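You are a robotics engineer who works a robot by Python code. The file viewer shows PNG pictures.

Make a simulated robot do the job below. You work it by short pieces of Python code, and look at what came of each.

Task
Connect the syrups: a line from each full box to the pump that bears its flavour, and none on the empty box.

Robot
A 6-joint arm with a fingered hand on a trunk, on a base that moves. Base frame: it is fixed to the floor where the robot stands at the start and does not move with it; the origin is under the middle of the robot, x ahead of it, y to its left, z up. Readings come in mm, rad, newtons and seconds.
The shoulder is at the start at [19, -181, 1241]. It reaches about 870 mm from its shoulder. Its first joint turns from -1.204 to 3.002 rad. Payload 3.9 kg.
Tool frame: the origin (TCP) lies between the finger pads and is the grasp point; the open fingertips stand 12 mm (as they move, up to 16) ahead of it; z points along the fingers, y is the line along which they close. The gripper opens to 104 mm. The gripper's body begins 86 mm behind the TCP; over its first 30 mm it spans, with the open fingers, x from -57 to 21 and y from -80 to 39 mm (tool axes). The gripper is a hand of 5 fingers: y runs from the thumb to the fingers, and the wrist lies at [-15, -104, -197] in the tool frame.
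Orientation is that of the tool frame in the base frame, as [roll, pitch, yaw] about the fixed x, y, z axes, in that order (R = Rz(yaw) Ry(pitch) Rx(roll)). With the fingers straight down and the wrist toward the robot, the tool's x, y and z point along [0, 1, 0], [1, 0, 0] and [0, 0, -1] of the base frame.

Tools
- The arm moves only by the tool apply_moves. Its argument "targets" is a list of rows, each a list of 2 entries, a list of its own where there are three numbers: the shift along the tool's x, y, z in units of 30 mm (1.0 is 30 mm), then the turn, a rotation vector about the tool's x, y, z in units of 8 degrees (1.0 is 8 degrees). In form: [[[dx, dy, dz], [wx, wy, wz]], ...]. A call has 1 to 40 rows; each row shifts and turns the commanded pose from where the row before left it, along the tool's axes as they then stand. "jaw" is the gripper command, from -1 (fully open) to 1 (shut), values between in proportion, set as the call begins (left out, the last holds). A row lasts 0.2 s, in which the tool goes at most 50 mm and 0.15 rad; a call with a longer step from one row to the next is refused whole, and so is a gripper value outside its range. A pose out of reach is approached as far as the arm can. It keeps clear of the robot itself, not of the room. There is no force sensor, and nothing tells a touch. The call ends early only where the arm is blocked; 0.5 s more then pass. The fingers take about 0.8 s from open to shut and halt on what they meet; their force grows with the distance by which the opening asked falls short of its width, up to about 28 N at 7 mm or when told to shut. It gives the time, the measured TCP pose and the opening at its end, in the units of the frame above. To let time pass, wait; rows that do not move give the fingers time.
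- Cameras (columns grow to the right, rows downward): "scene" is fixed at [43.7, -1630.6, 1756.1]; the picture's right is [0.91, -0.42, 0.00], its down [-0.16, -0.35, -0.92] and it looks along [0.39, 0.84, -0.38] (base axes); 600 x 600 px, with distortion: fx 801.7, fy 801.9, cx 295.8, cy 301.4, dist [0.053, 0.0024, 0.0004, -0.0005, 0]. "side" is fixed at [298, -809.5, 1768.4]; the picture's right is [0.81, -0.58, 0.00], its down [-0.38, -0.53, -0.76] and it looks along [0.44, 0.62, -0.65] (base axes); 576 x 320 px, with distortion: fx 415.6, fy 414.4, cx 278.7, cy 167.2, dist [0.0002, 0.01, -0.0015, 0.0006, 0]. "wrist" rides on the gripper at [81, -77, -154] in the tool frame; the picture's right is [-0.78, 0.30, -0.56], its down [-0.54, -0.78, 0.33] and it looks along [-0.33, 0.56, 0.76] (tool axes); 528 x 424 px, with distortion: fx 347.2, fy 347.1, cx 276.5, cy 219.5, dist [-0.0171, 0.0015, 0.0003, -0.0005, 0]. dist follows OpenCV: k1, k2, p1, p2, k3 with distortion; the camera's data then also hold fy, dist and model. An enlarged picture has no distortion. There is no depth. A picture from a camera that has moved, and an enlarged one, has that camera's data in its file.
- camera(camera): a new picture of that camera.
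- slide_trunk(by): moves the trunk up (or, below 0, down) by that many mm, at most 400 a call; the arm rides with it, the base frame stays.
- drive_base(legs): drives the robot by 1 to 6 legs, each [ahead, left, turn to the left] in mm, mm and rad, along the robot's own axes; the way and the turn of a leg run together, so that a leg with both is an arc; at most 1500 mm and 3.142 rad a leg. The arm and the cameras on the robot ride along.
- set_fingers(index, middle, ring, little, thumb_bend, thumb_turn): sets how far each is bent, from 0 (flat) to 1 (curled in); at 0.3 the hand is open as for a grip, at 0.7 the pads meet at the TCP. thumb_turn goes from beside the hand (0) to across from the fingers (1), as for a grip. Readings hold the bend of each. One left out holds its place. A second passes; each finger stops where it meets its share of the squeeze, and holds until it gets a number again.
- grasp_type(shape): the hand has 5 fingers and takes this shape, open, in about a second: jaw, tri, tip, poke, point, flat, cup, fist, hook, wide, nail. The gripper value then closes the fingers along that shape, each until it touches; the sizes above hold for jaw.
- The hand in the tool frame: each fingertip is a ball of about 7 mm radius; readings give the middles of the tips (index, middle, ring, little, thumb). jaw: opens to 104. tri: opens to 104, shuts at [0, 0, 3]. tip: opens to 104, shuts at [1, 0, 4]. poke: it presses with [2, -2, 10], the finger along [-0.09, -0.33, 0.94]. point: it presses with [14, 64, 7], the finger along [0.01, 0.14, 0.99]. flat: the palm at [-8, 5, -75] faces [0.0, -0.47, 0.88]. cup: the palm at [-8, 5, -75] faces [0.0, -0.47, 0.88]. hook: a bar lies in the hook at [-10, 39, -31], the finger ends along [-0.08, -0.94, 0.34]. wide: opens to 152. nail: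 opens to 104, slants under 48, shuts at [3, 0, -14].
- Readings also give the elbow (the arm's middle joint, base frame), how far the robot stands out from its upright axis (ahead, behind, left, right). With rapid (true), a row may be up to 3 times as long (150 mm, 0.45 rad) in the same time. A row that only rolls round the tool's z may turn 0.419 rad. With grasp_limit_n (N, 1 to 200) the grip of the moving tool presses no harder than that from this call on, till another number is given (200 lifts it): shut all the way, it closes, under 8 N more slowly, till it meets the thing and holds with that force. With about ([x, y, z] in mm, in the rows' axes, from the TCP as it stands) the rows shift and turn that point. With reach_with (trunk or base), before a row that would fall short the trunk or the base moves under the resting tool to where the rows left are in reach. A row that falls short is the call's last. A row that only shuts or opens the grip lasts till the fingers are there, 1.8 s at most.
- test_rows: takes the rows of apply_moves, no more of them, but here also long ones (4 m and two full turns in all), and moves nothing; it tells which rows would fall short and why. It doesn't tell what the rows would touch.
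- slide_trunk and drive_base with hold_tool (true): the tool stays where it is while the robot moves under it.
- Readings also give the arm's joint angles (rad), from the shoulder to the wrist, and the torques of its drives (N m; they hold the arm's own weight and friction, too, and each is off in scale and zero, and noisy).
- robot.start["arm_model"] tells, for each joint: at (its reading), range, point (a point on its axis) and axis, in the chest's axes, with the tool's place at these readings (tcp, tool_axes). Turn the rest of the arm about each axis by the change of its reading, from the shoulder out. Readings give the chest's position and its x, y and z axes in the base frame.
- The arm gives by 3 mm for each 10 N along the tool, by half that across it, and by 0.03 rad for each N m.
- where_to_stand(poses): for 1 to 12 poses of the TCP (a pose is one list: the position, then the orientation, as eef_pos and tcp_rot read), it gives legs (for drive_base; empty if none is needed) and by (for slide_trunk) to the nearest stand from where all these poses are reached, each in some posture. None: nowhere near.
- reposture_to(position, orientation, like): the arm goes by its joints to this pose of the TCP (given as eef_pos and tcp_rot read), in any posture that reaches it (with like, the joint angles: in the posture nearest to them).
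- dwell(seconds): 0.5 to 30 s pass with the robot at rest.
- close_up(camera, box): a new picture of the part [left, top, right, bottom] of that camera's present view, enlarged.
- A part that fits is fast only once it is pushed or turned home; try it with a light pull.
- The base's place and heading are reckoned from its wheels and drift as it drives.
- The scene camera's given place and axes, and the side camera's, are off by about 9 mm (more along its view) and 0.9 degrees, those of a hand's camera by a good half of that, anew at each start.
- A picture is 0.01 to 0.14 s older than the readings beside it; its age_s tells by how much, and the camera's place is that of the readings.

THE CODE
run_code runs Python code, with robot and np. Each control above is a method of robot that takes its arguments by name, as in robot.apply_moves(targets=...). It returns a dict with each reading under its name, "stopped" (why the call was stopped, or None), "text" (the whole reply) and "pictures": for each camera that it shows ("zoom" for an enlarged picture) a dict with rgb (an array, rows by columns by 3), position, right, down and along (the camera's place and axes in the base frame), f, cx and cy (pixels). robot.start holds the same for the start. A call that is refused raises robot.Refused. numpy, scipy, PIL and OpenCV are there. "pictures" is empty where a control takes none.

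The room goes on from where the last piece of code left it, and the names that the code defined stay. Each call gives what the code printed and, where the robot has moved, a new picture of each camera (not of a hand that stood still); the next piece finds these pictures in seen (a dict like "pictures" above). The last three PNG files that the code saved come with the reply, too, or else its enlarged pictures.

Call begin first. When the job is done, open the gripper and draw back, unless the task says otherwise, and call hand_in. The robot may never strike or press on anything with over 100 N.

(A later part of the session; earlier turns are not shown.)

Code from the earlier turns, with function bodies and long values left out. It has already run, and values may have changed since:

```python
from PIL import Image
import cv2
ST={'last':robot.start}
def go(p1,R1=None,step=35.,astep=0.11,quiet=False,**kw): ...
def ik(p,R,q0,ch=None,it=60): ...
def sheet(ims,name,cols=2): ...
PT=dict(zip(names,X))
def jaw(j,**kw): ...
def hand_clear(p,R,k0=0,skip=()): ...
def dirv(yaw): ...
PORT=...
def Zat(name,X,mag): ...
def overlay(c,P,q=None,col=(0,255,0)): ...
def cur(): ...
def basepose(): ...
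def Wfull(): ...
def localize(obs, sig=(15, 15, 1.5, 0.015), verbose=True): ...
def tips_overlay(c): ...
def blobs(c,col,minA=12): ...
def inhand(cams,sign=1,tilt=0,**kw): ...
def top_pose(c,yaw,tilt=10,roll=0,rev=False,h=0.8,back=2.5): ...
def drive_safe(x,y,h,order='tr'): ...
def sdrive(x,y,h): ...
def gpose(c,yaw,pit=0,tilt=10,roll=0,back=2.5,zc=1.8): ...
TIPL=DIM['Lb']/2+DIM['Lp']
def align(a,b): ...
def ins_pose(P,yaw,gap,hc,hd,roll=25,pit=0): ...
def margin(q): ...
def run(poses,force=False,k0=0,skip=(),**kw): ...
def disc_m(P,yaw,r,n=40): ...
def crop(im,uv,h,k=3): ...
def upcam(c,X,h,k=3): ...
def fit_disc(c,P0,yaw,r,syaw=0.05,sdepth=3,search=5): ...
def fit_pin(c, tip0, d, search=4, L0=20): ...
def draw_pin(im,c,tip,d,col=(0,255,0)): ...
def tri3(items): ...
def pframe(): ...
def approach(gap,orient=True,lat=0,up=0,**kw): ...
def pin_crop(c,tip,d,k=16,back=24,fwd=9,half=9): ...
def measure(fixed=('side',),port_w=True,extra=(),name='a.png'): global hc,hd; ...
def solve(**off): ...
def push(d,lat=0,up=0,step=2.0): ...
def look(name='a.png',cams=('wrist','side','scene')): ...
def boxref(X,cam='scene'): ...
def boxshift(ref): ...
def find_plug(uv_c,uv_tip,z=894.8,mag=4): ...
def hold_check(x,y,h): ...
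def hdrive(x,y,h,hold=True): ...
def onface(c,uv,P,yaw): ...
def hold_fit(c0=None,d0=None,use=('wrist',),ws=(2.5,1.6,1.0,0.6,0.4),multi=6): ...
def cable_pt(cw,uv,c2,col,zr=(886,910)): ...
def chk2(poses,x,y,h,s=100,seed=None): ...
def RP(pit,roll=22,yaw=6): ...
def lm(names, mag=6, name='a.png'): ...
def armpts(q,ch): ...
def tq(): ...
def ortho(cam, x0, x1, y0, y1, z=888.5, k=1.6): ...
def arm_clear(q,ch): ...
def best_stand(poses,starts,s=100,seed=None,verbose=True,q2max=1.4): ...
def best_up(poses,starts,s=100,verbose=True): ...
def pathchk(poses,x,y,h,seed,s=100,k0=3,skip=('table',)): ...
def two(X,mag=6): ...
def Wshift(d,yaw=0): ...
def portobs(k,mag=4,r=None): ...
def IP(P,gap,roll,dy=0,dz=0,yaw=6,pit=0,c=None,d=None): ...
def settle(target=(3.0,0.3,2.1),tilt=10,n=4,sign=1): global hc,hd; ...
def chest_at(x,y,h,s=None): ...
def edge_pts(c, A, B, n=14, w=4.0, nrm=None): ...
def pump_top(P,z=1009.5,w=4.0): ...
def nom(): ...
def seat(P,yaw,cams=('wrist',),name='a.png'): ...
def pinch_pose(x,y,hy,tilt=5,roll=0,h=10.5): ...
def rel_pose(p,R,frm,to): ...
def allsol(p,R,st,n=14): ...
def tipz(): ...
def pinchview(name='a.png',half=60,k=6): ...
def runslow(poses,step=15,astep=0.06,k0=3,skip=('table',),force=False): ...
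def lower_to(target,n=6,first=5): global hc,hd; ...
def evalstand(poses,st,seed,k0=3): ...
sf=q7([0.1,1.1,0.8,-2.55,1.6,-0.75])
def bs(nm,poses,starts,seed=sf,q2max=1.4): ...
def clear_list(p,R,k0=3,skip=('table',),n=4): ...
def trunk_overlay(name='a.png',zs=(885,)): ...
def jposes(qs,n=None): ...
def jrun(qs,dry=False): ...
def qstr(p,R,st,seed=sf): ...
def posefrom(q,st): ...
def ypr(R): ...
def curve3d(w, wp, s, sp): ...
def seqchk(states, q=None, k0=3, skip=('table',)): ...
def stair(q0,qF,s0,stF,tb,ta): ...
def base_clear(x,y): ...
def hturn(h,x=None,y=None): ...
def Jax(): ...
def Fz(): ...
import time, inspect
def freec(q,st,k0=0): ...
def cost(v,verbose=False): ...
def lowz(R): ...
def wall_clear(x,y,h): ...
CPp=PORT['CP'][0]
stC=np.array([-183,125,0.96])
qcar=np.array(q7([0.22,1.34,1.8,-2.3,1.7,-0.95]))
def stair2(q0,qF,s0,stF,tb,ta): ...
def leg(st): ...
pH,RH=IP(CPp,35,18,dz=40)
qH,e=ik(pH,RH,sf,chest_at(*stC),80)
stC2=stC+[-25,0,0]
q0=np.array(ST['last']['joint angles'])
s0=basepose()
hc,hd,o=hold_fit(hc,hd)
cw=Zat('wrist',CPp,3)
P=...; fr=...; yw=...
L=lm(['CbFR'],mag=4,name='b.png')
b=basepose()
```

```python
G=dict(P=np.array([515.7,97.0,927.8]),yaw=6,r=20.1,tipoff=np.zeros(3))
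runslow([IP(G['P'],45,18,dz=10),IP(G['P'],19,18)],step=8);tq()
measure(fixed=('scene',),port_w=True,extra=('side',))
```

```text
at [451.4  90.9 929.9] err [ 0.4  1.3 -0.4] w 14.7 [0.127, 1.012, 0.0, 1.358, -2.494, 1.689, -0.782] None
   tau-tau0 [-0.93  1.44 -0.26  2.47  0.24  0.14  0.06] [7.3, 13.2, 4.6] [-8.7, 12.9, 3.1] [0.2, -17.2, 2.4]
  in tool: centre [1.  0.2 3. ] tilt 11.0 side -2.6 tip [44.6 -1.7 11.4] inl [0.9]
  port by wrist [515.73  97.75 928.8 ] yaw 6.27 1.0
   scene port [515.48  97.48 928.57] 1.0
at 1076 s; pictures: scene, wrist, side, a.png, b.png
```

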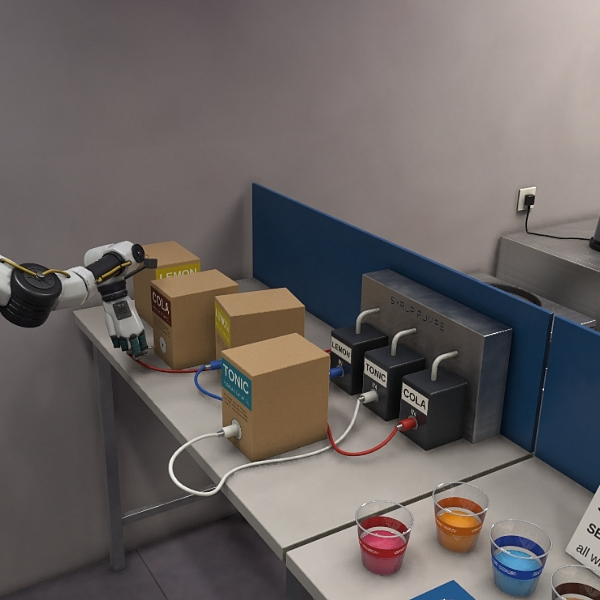

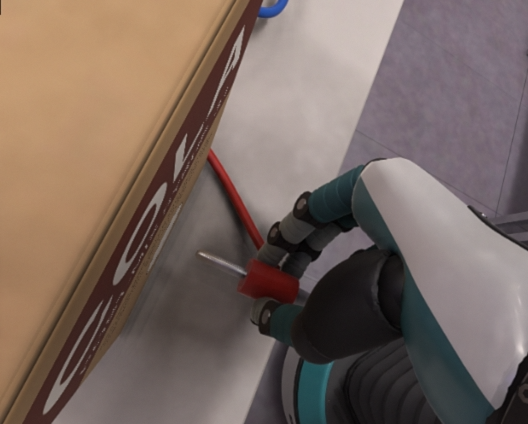

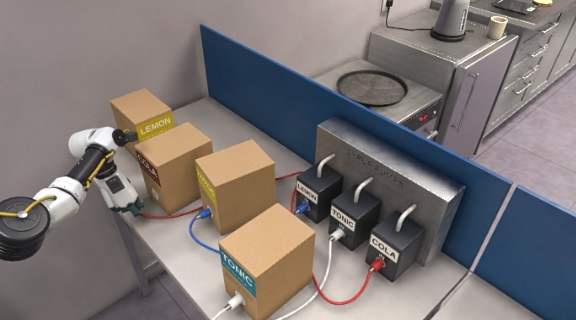

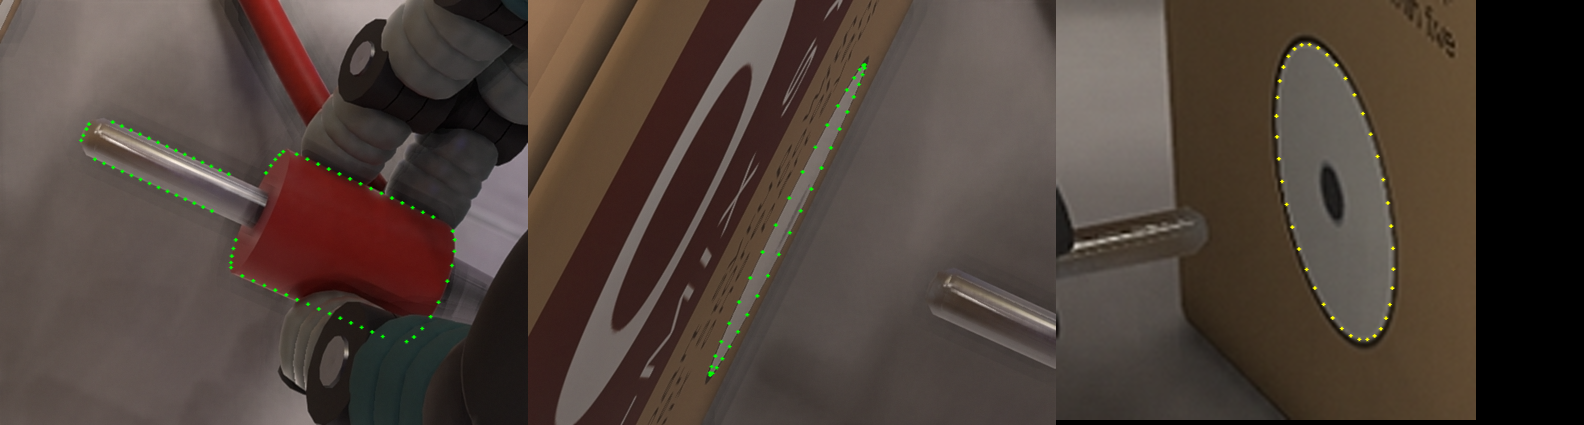

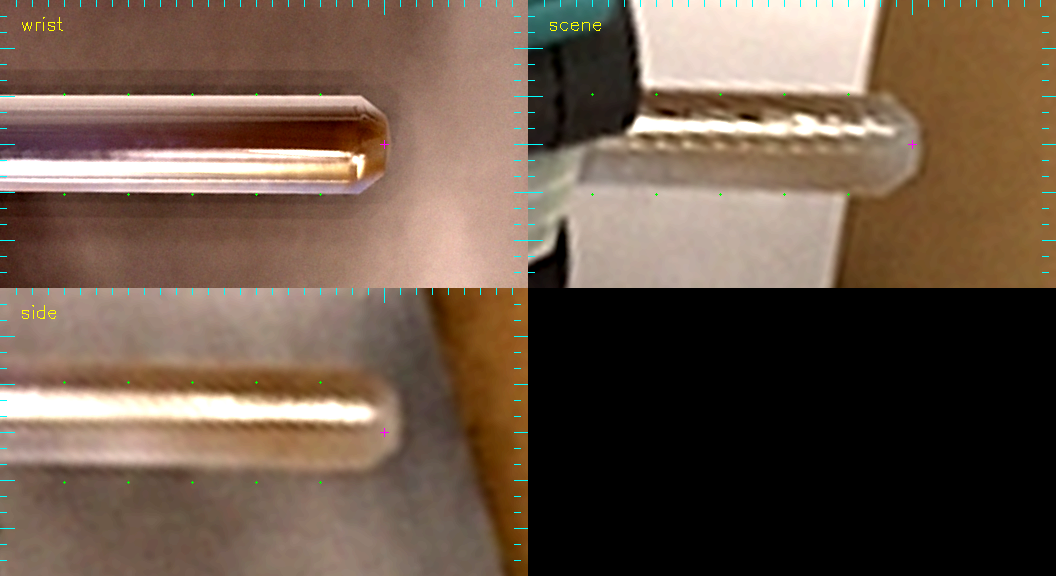

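```python
solve(wrist=(0.2,0),scene=(0.5,0.0),side=(1.0,-0.8))
approach(8)
measure(fixed=('scene',),port_w=False,extra=('side',))
```

```text
with side [497.68  96.33 928.57]
  port tri [515.65  97.74 928.44] [0.1 0.1]
  tip tri [497.51  96.25 927.43] [0.15 0.15] off from wrist [ 0.3 -0.   0.1]
  >> tip-port (along,left,up) [-18.2    0.42  -1.01]  pin angle (left,up) deg [-0.   0.2]
goto 1 at [462.6  91.5 931.1] err [ 1. -0.  0.] [ 0.  -0.3 -0.1] w 14.7 None
  predicted tip-port [-7.01 -0.17  0.28]
  in tool: centre [1.4 0.  2.5] tilt 12.4 side -1.8 tip [44.8 -1.4 12.1] inl [0.89]
   scene port [515.56  97.73 928.41] 1.0
at 1077 s; pictures: scene, wrist, side, a.png, b.png
```

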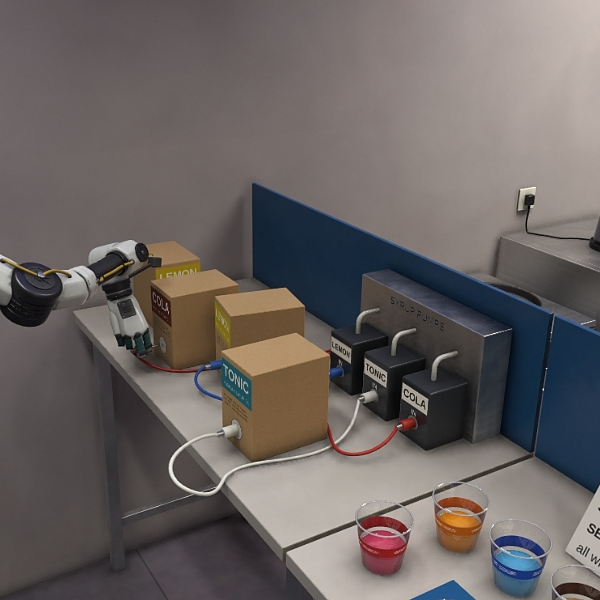

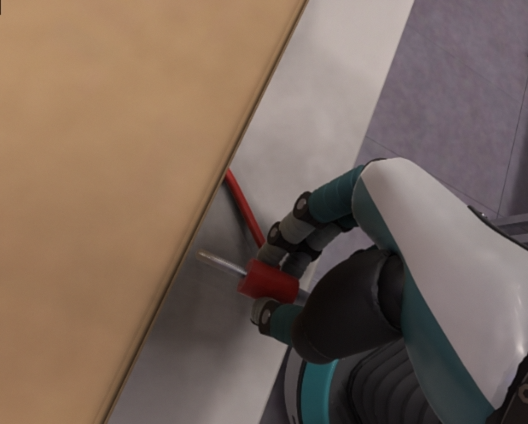

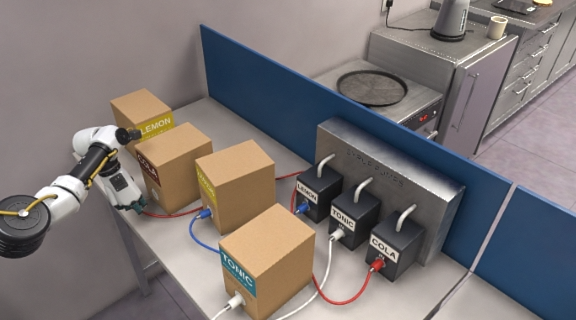

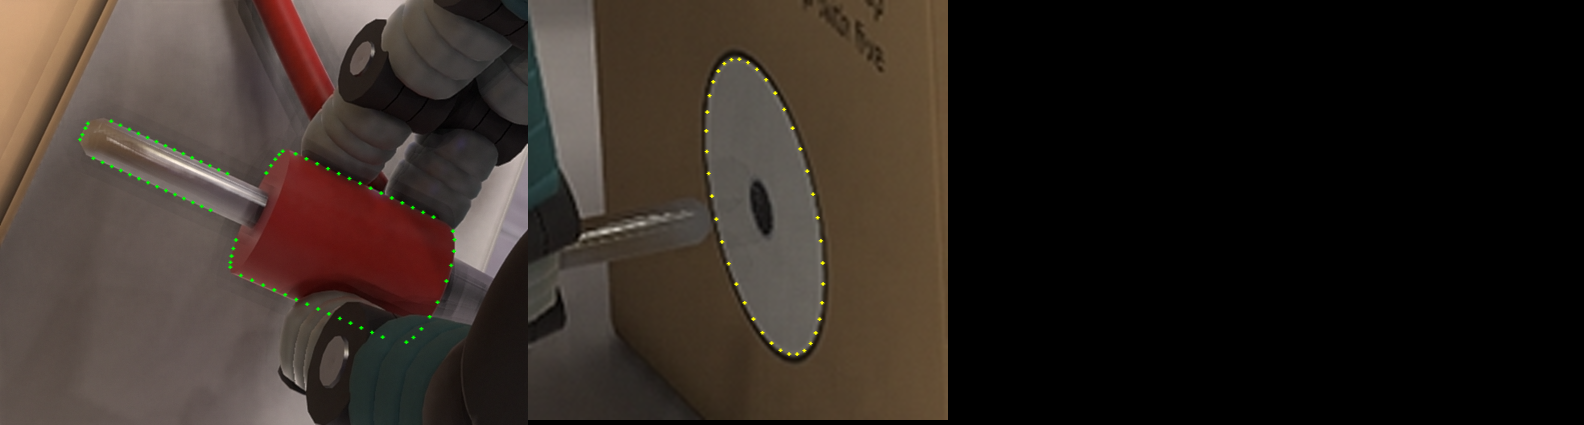

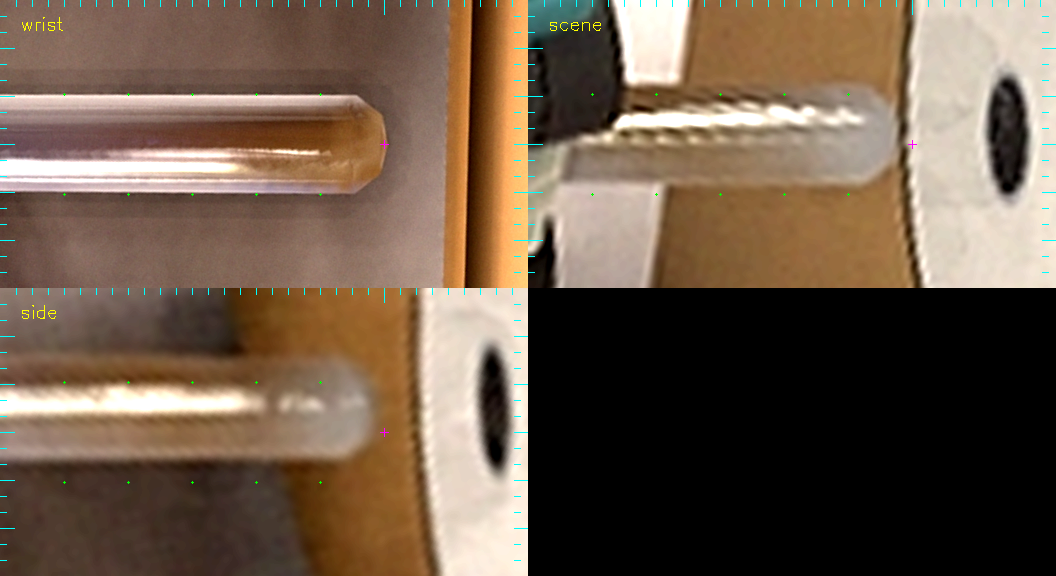

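```python
solve(scene=(-0.9,-0.6),side=(-0.6,-1.5))
p,R=cur();G['tt']=hc+TIPL*hd+R.T@G['tipoff']
ref=boxref(np.array([696.5,56.7,1069.7]))
tau0=np.array(ST['last']['joint torques'])
for d in (4,4,4):
    e=nom(); push(d,lat=-0.6*e[1],up=-0.6*e[2]); tq(); f=Fz(); print('   Fz',round(f,1))
    if abs(f)>7: break
print(boxshift(ref))
sheet([Zat('scene',G['P'],6)['rgb'],Zat('side',G['P'],6)['rgb']],'a.png')
```

```text
with side [508.41  96.97 929.74]
  tip tri [508.32  96.88 928.55] [0.32 0.32] off from wrist [-0.3  0.1  0.6]
  >> tip-port (along,left,up) [-7.38 -0.09  0.11]  pin angle (left,up) deg [-0.3 -1.3]
push 4 moved [3.26 0.79 0.2 ] rot [-0.45  0.46 -0.13] w 14.7 None dtau [ 1.08  0.95  0.03 -0.11 -0.03  0.06 -0.1 ]
   nominal tip-port [-4.15  0.57 -0.1 ]
   tau-tau0 [ 1.08  0.95  0.03 -0.11 -0.03  0.06 -0.1 ] [7.3, 13.2, 4.6] [-8.7, 12.9, 3.1] [0.2, -17.2, 2.4]
   Fz -0.1
push 4 moved [ 4.96 -2.33 -0.1 ] rot [-0.06  0.    0.05] w 14.7 None dtau [ 0.03 -0.81 -0.03 -0.54 -0.08 -0.21  0.05]
   nominal tip-port [ 0.81 -1.73 -0.2 ]
   tau-tau0 [ 1.11  0.14  0.   -0.65 -0.11 -0.15 -0.05] [7.3, 13.2, 4.6] [-8.7, 12.9, 3.1] [0.2, -17.2, 2.4]
   Fz 0.7
push 4 moved [ 4.14  1.93 -0.4 ] rot [-0.   -0.11 -0.23] w 14.7 None dtau [ 0.55 -0.32  0.12  0.38  0.14 -0.01 -0.07]
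   nominal tip-port [ 4.95  0.02 -0.51]
   tau-tau0 [ 1.66 -0.18  0.12 -0.27  0.03 -0.16 -0.12] [7.3, 13.2, 4.6] [-8.7, 12.9, 3.1] [0.2, -17.2, 2.4]
   Fz 0.2
(array([0., 0.]), 1.0)
at 1080 s; pictures: scene, wrist, side, a.png
```

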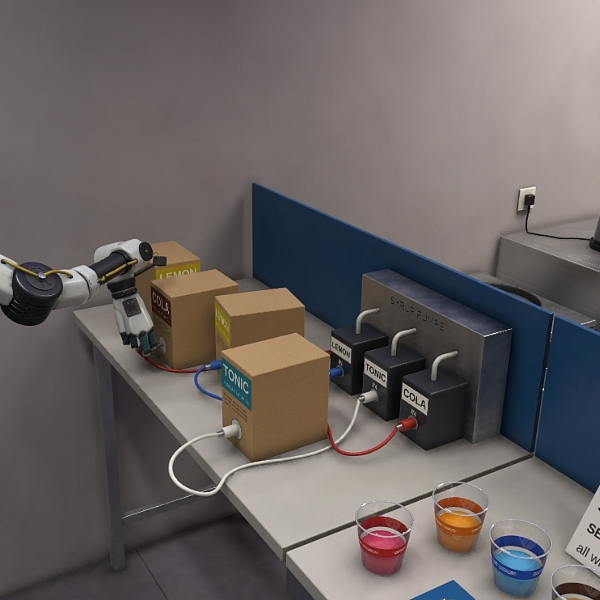

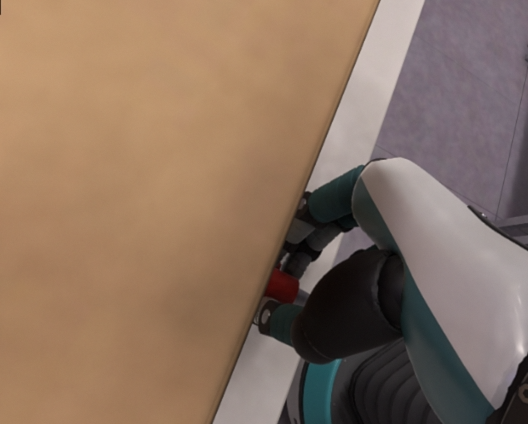

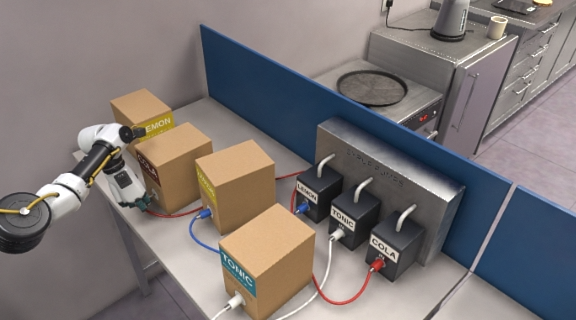

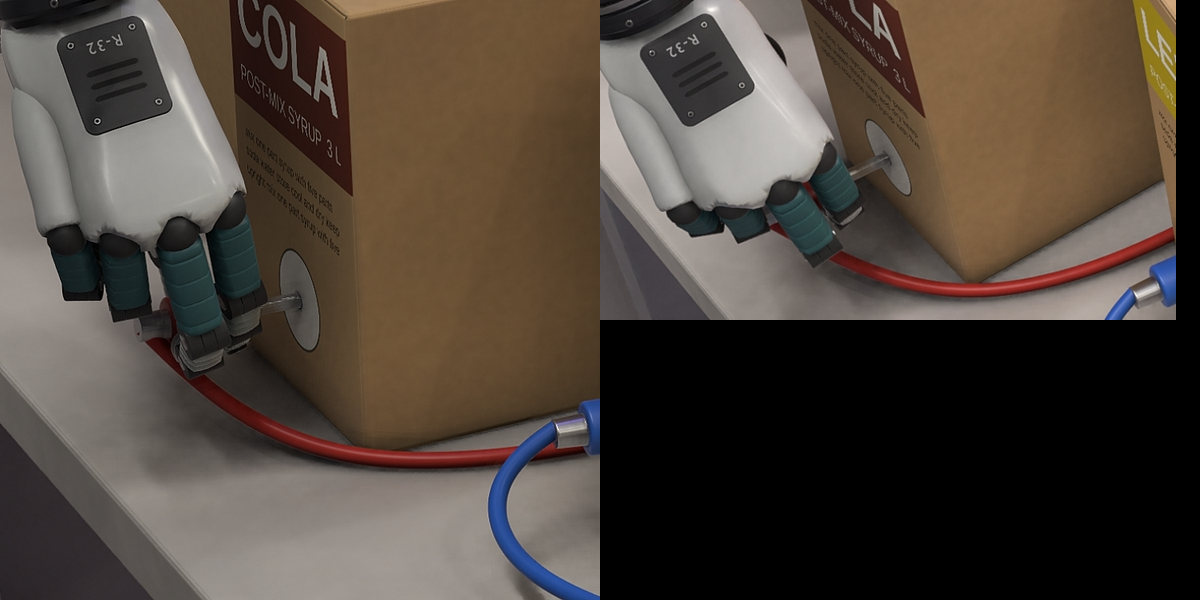

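```python
for d in (6,6,5,4,4):
    e=nom()
    if e[0]>26: break
    push(d,lat=-0.4*e[1],up=-0.4*e[2]); tq(); f=Fz(); s=boxshift(ref); print('   Fz',round(f,1),s)
    if abs(f)>16 or np.abs(s[0]).max()>1.5 or ST['last']['grip_width']<12.3: break
sheet([Zat('scene',G['P'],6)['rgb'],Zat('side',G['P'],6)['rgb']],'a.png')
```

```text
push 6 moved [ 5.3  -0.15 -0.6 ] rot [0.06 0.11 0.12] w 14.7 None dtau [ 0.52  0.93 -0.02  0.32 -0.21 -0.4   0.09]
   nominal tip-port [10.25 -0.03 -1.2 ]
   tau-tau0 [ 2.18  0.75  0.1   0.05 -0.18 -0.56 -0.03] [7.3, 13.2, 4.6] [-8.7, 12.9, 3.1] [0.2, -17.2, 2.4]
   Fz 2.3 (array([0., 0.]), 1.0)
push 6 moved [ 2.46 -0.67  1.3 ] rot [-0.11  0.23 -0.08] w 14.8 None dtau [ 2.29  1.29  0.03  0.51 -0.49 -1.29  0.14]
   nominal tip-port [12.7  -0.76 -0.09]
   tau-tau0 [ 4.47  2.04  0.13  0.56 -0.67 -1.85  0.11] [7.3, 13.2, 4.6] [-8.7, 12.9, 3.1] [-0.8, -17.1, 3.5]
   Fz 8.0 (array([0., 0.]), 1.0)
push 5 moved [5.91 1.41 0.  ] rot [0. 0. 0.] w 14.7 None dtau [ 0.84  0.25  0.07  0.37  0.03 -0.07  0.04]
   nominal tip-port [18.6   0.65 -0.09]
   tau-tau0 [ 5.31  2.29  0.2   0.93 -0.64 -1.92  0.15] [7.3, 13.2, 4.6] [-8.7, 12.9, 3.1] [-1.9, -17.4, 2.9]
   Fz 8.4 (array([0., 0.]), 1.0)
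push 4 moved [ 1.86 -2.23 -0.8 ] rot [-0.06  0.11 -0.01] w 14.7 None dtau [ 1.24  0.72 -0.05  0.48 -0.13 -0.54  0.04]
   nominal tip-port [20.45 -1.59 -0.99]
   tau-tau0 [ 6.55  3.01  0.15  1.41 -0.77 -2.46  0.19] [7.3, 13.2, 4.6] [-8.4, 13.5, 3.0] [-1.9, -17.4, 2.9]
   Fz 10.7 (array([0., 0.]), 1.0)
push 4 moved [2.51 0.13 0.8 ] rot [-0.06  0.11 -0.07] w 14.7 None dtau [ 1.27  0.87 -0.06  0.31 -0.47 -0.91  0.12]
   nominal tip-port [22.96 -1.51 -0.28]
   tau-tau0 [ 7.82  3.88  0.09  1.72 -1.24 -3.37  0.31] [7.3, 13.2, 4.6] [-8.4, 13.5, 3.0] [-3.0, -16.0, 3.1]
   Fz 15.2 (array([0., 0.]), 1.0)
at 1085 s; pictures: scene, wrist, side, a.png
```

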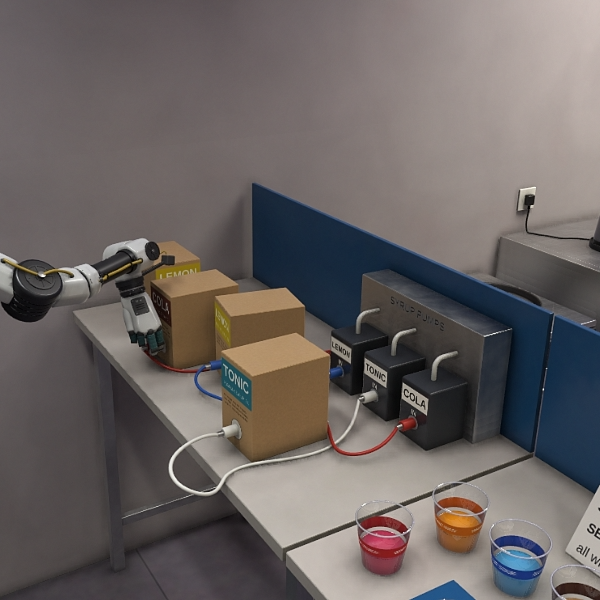

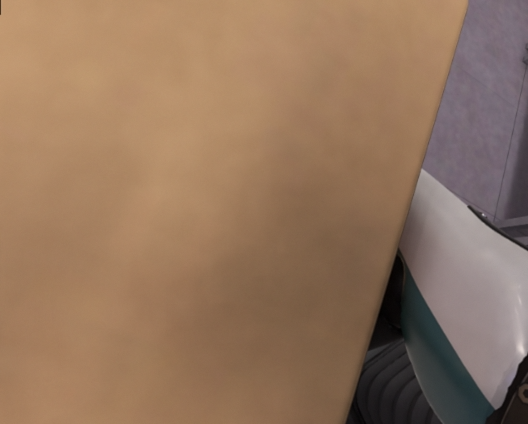

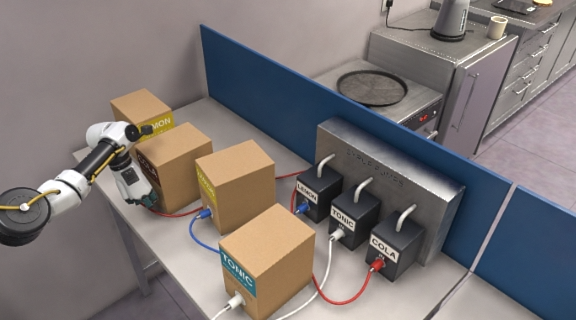

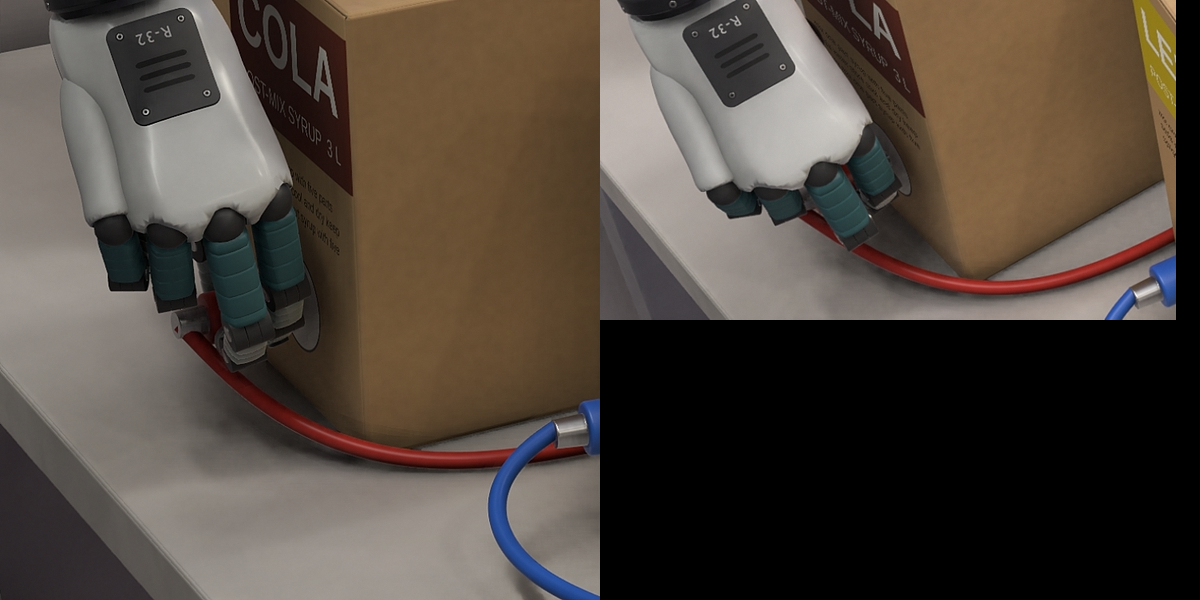

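```python
for d in (3,3,3):
    e=nom()
    if e[0]>32.5: break
    push(d,lat=-0.4*e[1],up=-0.4*e[2]); tq(); f=Fz(); s=boxshift(ref); print('   Fz',round(f,1),s)
    if abs(f)>20 or np.abs(s[0]).max()>1.5 or ST['last']['grip_width']<12.3: break
sheet([Zat('scene',G['P'],6)['rgb'],Zat('side',G['P'],6)['rgb']],'a.png')
```

```text
push 3 moved [ 4.82  0.08 -0.9 ] rot [-0.   -0.06 -0.06] w 14.7 None dtau [-1.54 -0.57 -0.1   0.64  0.68  0.67 -0.06]
   nominal tip-port [27.78 -1.48 -1.14]
   tau-tau0 [ 6.28  3.31 -0.01  2.36 -0.56 -2.7   0.25] [7.3, 13.2, 4.6] [-8.4, 13.5, 3.0] [-3.0, -16.0, 3.1]
   Fz 11.4 (array([0., 0.]), 1.0)
push 3 moved [0.84 0.65 1.2 ] rot [ 0.    0.17 -0.06] w 14.7 None dtau [ 2.63 -0.27  0.02  0.35 -0.16 -0.69  0.01]
   nominal tip-port [28.62 -0.88 -0.07]
   tau-tau0 [ 8.91  3.04  0.01  2.71 -0.72 -3.39  0.26] [7.3, 13.2, 4.6] [-8.4, 13.5, 3.0] [-3.0, -16.0, 3.1]
   Fz 14.2 (array([0., 0.]), 1.0)
push 3 moved [ 4.3  -0.19 -1.  ] rot [-0.11 -0.11 -0.02] w 14.7 None dtau [-0.08  0.09 -0.04  0.22  0.15  0.07 -0.01]
   nominal tip-port [32.92 -1.09 -0.99]
   tau-tau0 [ 8.83  3.13 -0.03  2.93 -0.57 -3.32  0.25] [7.3, 13.2, 4.6] [-8.4, 13.5, 3.0] [-3.0, -16.0, 3.1]
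   Fz 13.7 (array([0., 0.]), 1.0)
at 1087 s; pictures: scene, wrist, side, a.png
```

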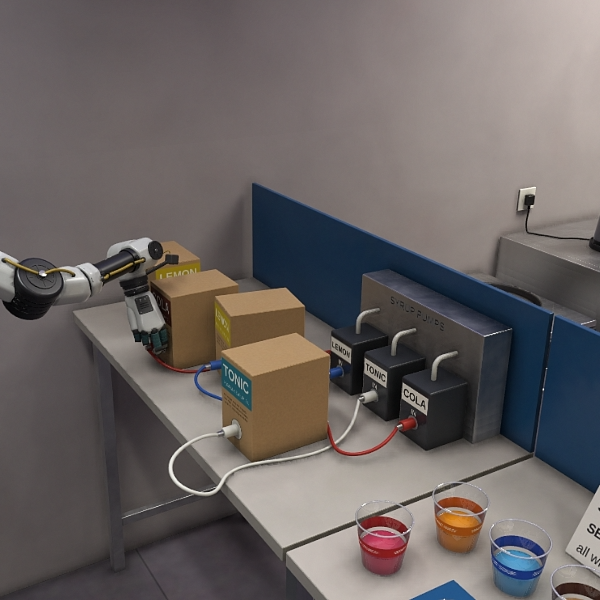

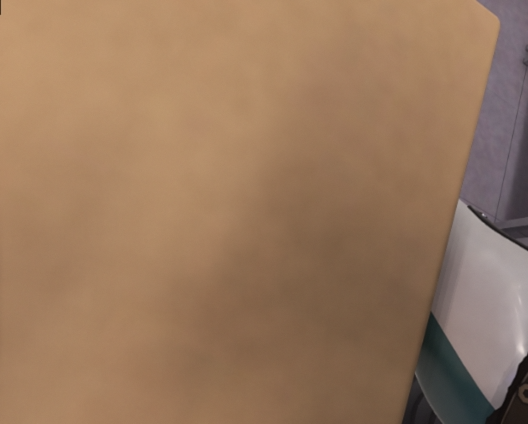

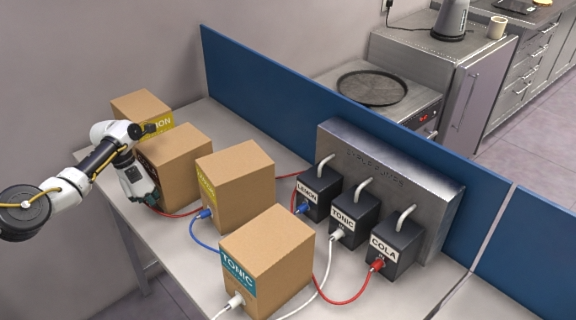

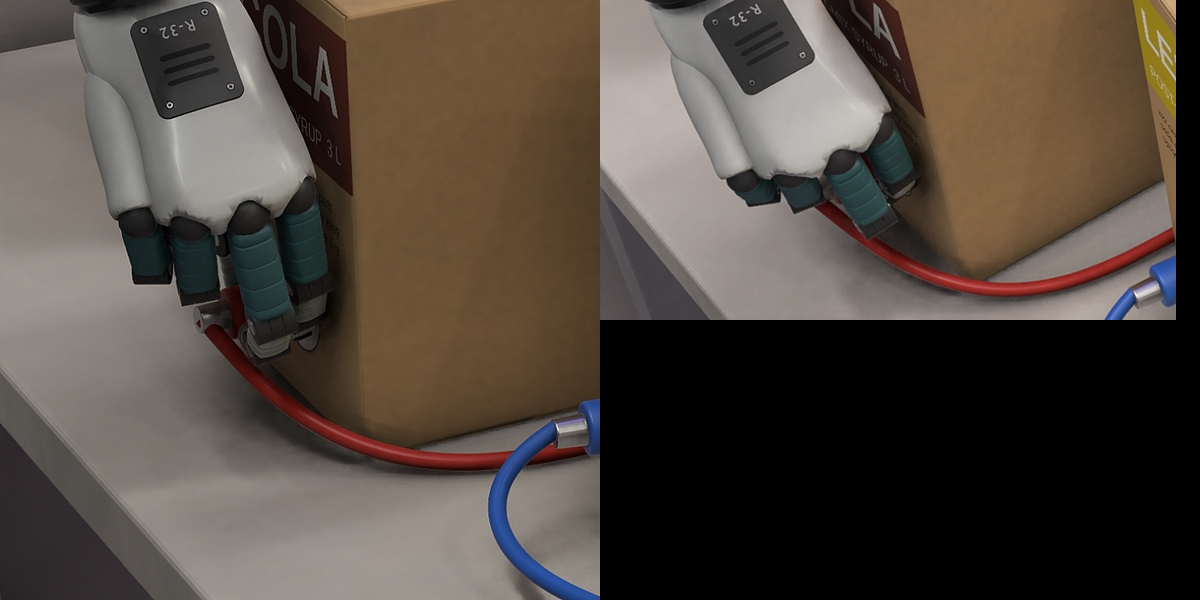

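```python
e=nom();push(3,lat=-0.3*e[1],up=-0.3*e[2]); tq(); f=Fz(); s=boxshift(ref); print('   Fz',round(f,1),s)
sheet([Zat('scene',G['P'],6)['rgb'],Zat('side',G['P'],6)['rgb']],'a.png')
```

```text
push 3 moved [2.79 1.22 0.2 ] rot [ 0.11 -0.    0.02] w 14.7 None dtau [-0.9   0.24 -0.03 -0.02  0.02  0.47  0.01]
   nominal tip-port [35.71  0.15 -0.78]
   tau-tau0 [ 7.93  3.37 -0.06  2.91 -0.55 -2.85  0.26] [7.3, 13.2, 4.6] [-8.4, 13.5, 3.0] [-3.0, -16.0, 3.1]
   Fz 12.3 (array([ 2. , -0.4]), 0.99)
at 1088 s; pictures: scene, wrist, side, a.png
```

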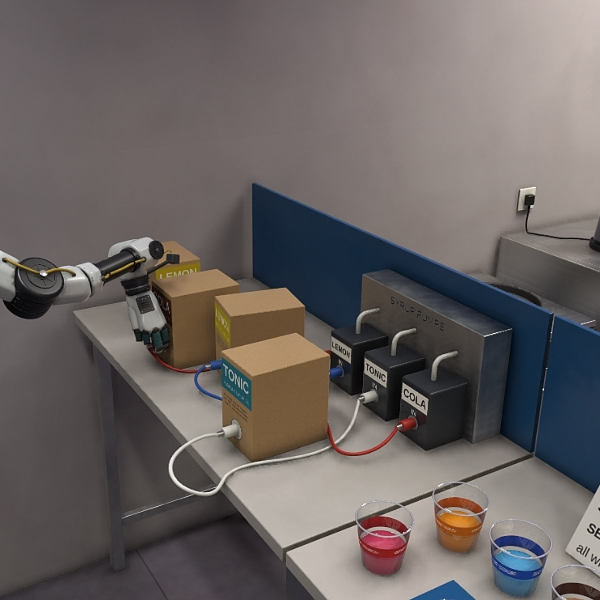

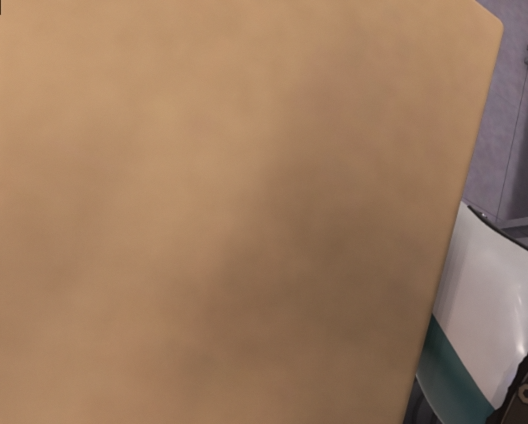

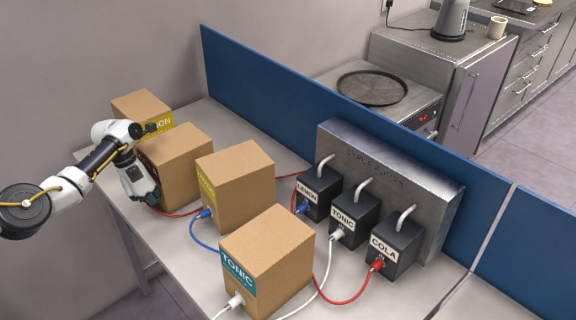

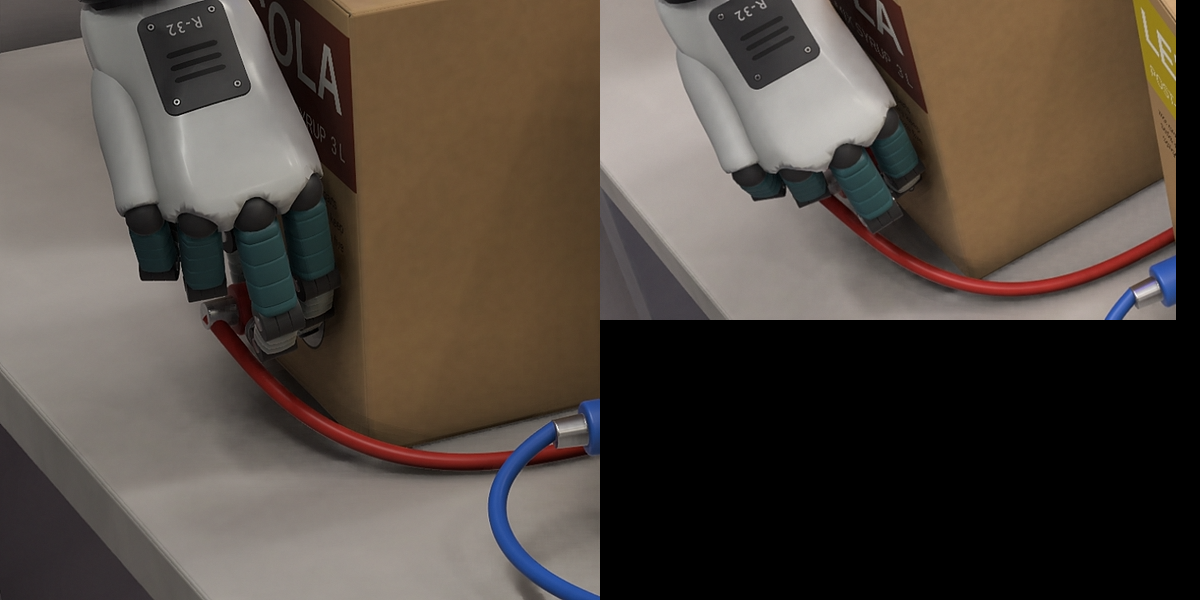

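```python
for k in range(5):
    push(-2.2); f=Fz(); print('   Fz',round(f,1))
    if f<3.5: break
jaw(0.25)
p,R=cur();d=dirv(6);b=basepose()
poses=[(p-4*d,R),(p-14*d-30*R[:,2],R),(p-60*d-50*R[:,2],R)]
seqchk([(a,r_,b) for a,r_ in poses])
go(poses[0][0],R,step=4); go(poses[1][0],R,step=8); go(poses[2][0],R,step=12)
print(boxshift(ref))
cs=seat(G['P']+2*d,6,('wrist','scene','side'))
```

```text
push -2.2 moved [-0.31 -0.08  0.1 ] rot [-0.   -0.06  0.06] w 14.7 None dtau [-1.12 -0.17  0.19 -0.28  0.25  0.64 -0.04]
   nominal tip-port [35.4   0.12 -0.64]
   Fz 9.5
push -2.2 moved [-0.9   1.56  0.1 ] rot [-0.11 -0.34  0.04] w 14.6 None dtau [-1.24 -1.69 -0.02 -0.09  0.67  0.95 -0.14]
   nominal tip-port [34.52  1.7  -0.27]
   Fz 4.3
push -2.2 moved [-0.39  0.13  0.1 ] rot [ 0.11 -0.12  0.02] w 14.2 None dtau [-1.07 -0.91 -0.06 -0.22  0.25  0.77 -0.12]
   nominal tip-port [34.14  1.85 -0.07]
   Fz 0.7
jaw 0.25 w 40.4 [0.55, 0.55, 0.95, 0.96, 0.54, 1.0] [[8.3, 26.2, 4.4], [-9.0, 26.9, 4.0], [-25.0, -6.9, -55.8], [-35.6, -7.6, -61.7], [-0.8, -28.5, 3.8]]
[500.  99. 934.] [-212.36  104.16    0.97] e 0.0 m 0.18 sg 84 b 91 [ 0.36  0.92  1.1  -2.67  1.67 -0.98] (-3.0, 'pipI', 'cola') (64.6, 'fore', 'cola')
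[485.  89. 962.] [-212.36  104.16    0.97] e 0.0 m 0.21 sg 81 b 91 [ 0.28  1.01  1.23 -2.55  1.73 -0.91] (2.4, 'pipI', 'cola') (69.3, 'fore', 'cola')
[436.  78. 981.] [-212.36  104.16    0.97] e 0.0 m 0.26 sg 65 b 91 [ 0.06  1.17  1.47 -2.32  1.73 -0.7 ] (22.4, 'pipI', 'cola') (99.8, 'fore', 'cola')
t 1092.5 pos [498.5  89.5 931.7] rot [-2.826 -0.168 -0.038] w 40.4 stop None
   err [-0.492 -0.453 -0.8  ] [-0.113 -0.    -0.019]
t 1093.8 pos [481.9  78.  960.2] rot [-2.826 -0.168 -0.038] w 40.4 stop None
   err [-1.932 -2.164 -0.398] [-0.113 -0.    -0.019]
t 1095.3 pos [437.3  71.6 980.3] rot [-2.817 -0.173 -0.042] w 40.4 stop None
   err [2.669 0.791 0.969] [ 0.395 -0.287 -0.161]
(array([ 2. , -0.4]), 0.99)
at 1095 s; pictures: scene, wrist, side, a.png
```

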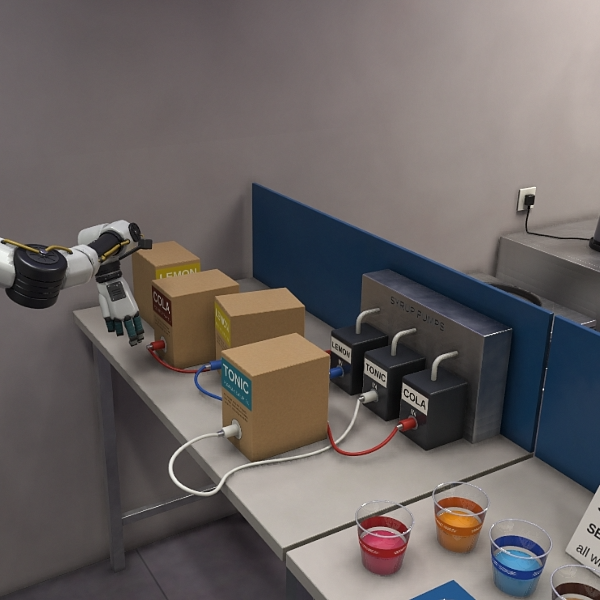

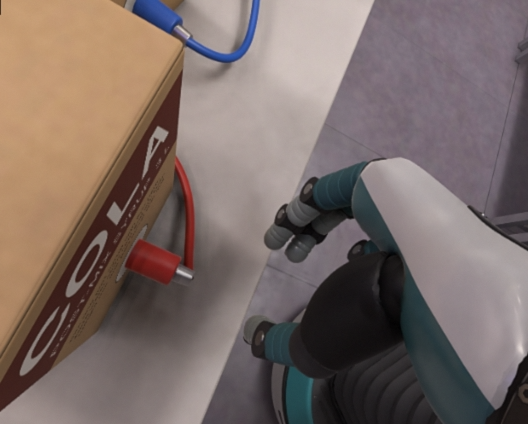

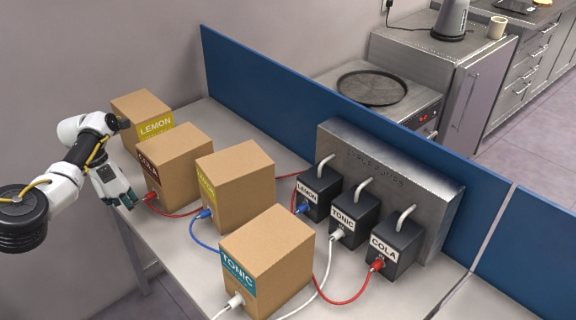

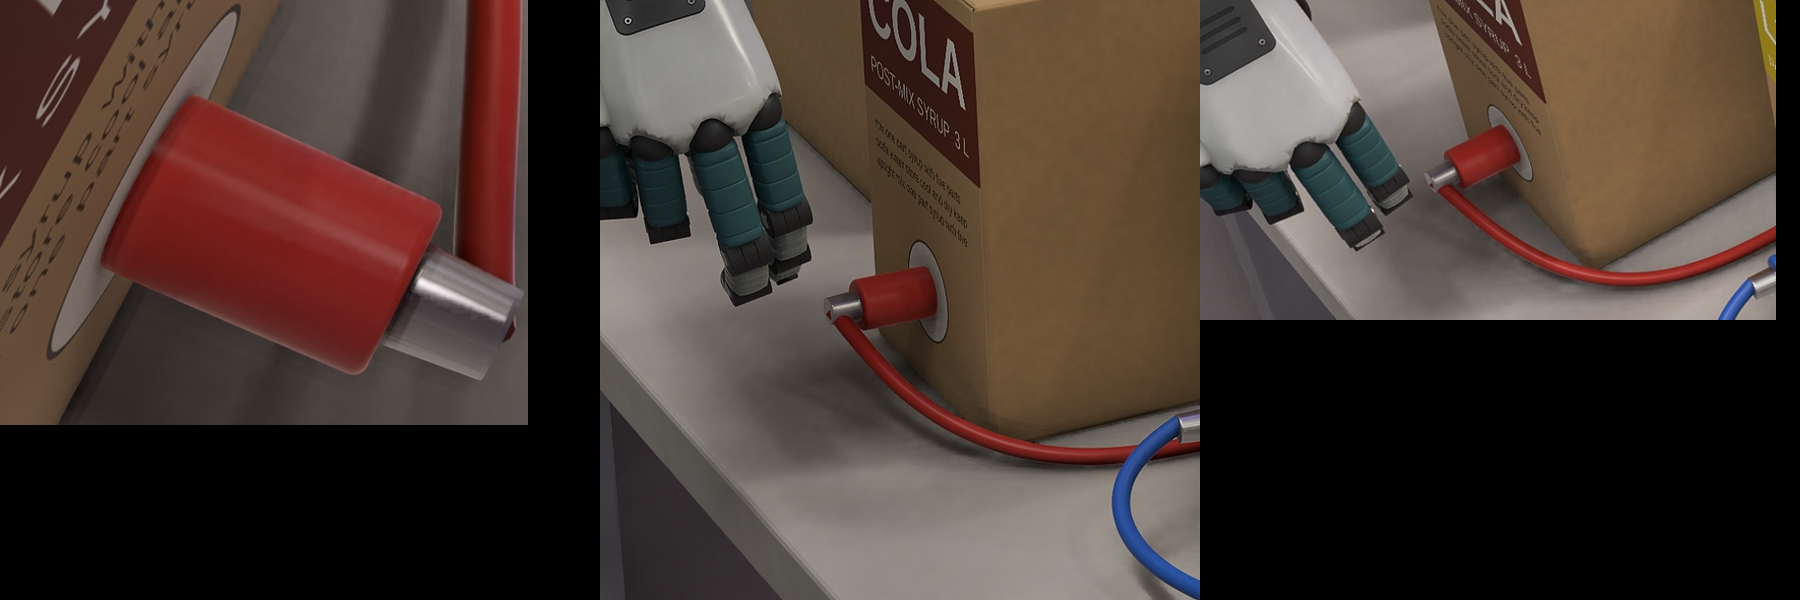

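```python
p,R=cur();print(Wfull()['position'],hand_clear(p+16*d,R,0,('table',)))
go(p+16*d,R,step=6,quiet=True);print(Wfull()['position'])
cw=Zat('wrist',G['P']-8*d,6);Image.fromarray(cv2.resize(cw['rgb'],None,fx=1.8,fy=1.8,interpolation=cv2.INTER_CUBIC)).save('a.png')
```

```text
[ 492.038  101.591 1173.615] (47.5, 'pipI', 'cola')
[ 508.29   103.598 1171.2  ]
at 1096 s; pictures: scene, wrist, side, a.png
```

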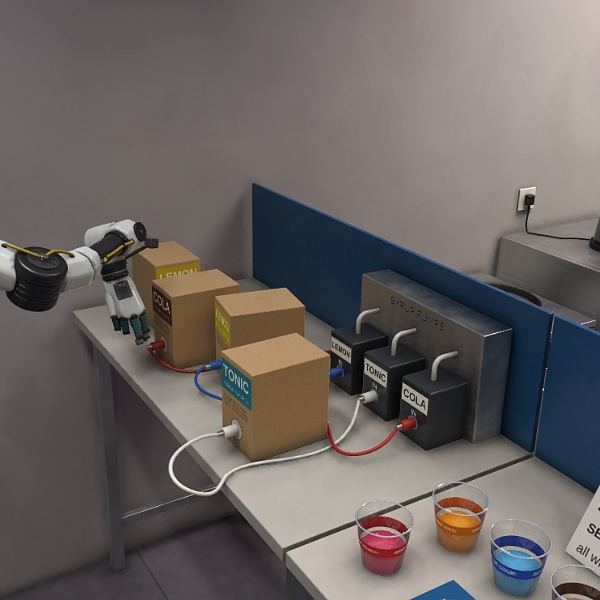

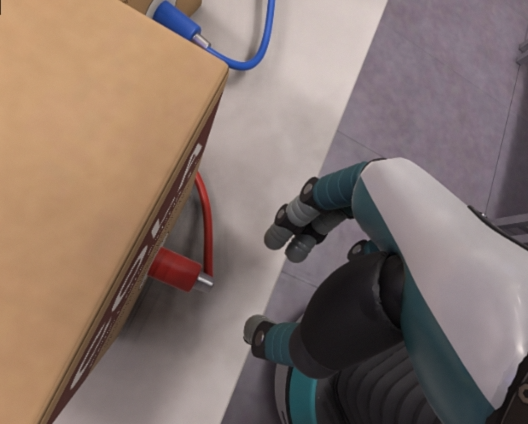

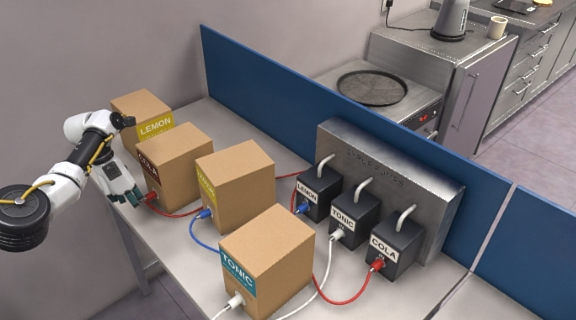

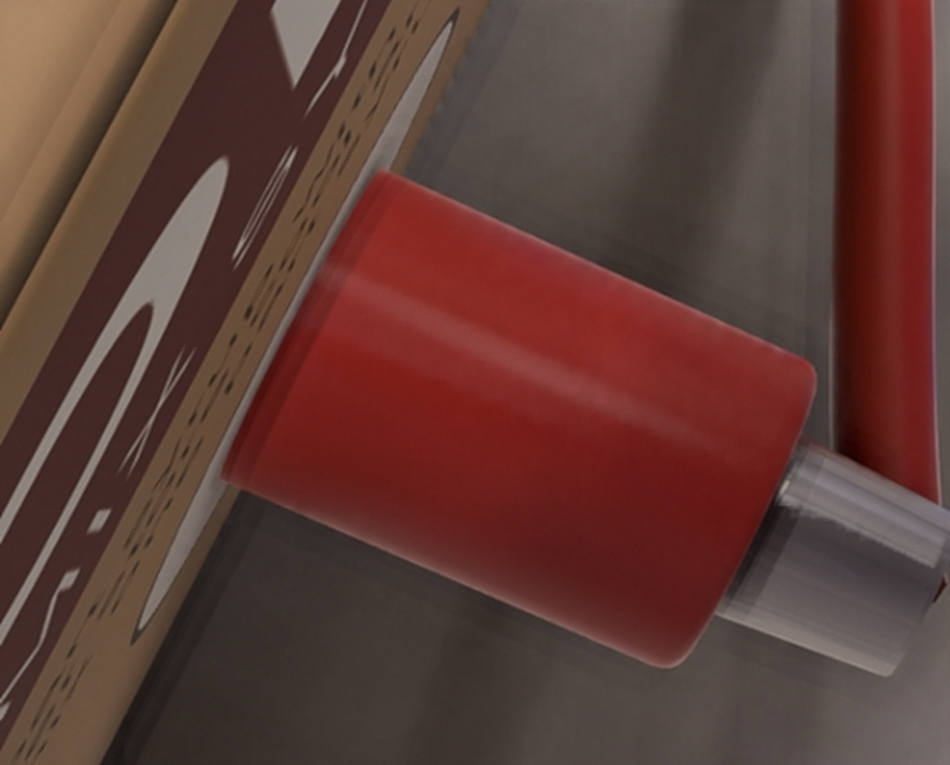

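```python
p,R=cur();go(p-45*d,R,step=15,quiet=True)
q0=np.array(ST['last']['joint angles']);s0=basepose();sE=np.array([-212,-90,0.98])
stair2(q0,qcar,s0,sE,[0.3,1.0],[0.5,1.0])
ok=leg(s0+(sE-s0)*0.3) and jrun([q0+(qcar-q0)*0.5]) and leg(sE) and jrun([qcar])
ims=[]
for n in ('LP','TP','CP','pL','pT','pC'):
    X=PORT[n][0]-12*dirv(PORT[n][1]);c=Zat('scene',X,6);ims.append(upcam(c,X,75,3)['rgb'])
sheet(ims,'a.png',3);ims=[]
for n in ('LP','TP','CP','pL','pT','pC'):
    X=PORT[n][0]-12*dirv(PORT[n][1]);c=Zat('side',X,6);ims.append(c['rgb'])
sheet(ims,'b.png',3)
```

```text
[-212.25   45.91    0.97] [405.  19. 983.] [ 3.5 10.3 18.1] (97.5, 'cam', 'cola') (144.4, 'fore', 'cola') 53 149
[-212.25   45.91    0.97] [ 425.   72. 1055.] [21.7 17.9 18.9] (64.7, 'pipI', 'cola') (148.0, 'fore', 'cola') 48 149
[-212.    -90.      0.98] [ 425.  -58. 1055.] [22.3 17.9 18.9] (64.7, 'pipI', 'cola') (211.7, 'fore', 'cola') 48 285
[-212.    -90.      0.98] [ 435.  -20. 1134.] [39.  25.8 14.6] (104.7, 'ti', 'cola') (238.3, 'fore', 'cola') 44 285
  base [-209.91   45.31    0.97] tool [409.7  20.4 980.2] w 40.4 None
3 rows; min clearance (59.5, 'pipI', 'cola')
every row is in reach
fingertips at the last pose, as now bent (base frame): [[446.0, 47.0, 1042.0], [431.0, 42.0, 1037.0], [393.0, 45.0, 1097.0], [381.0, 41.0, 1100.0], [421.0, 92.0, 1058.0]]
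[0.07, 1.3, 0.0, 1.696, -2.246, 1.689, -0.757] [ 432.   73. 1053.] [-453.0, 5.0]
  base [-214.11  -88.15    0.98] tool [ 428.3  -54.1 1053.8] w 40.4 None
3 rows; min clearance (99.7, 'ti', 'cola')
every row is in reach
fingertips at the last pose, as now bent (base frame): [[456.0, -36.0, 1125.0], [443.0, -44.0, 1118.0], [398.0, -52.0, 1171.0], [387.0, -59.0, 1172.0], [417.0, 2.0, 1136.0]]
[0.227, 1.337, 0.0, 1.794, -2.302, 1.705, -0.958] [ 439.  -14. 1133.] [-453.0, 5.0]
at 1104 s; pictures: scene, wrist, side, a.png, b.png
```

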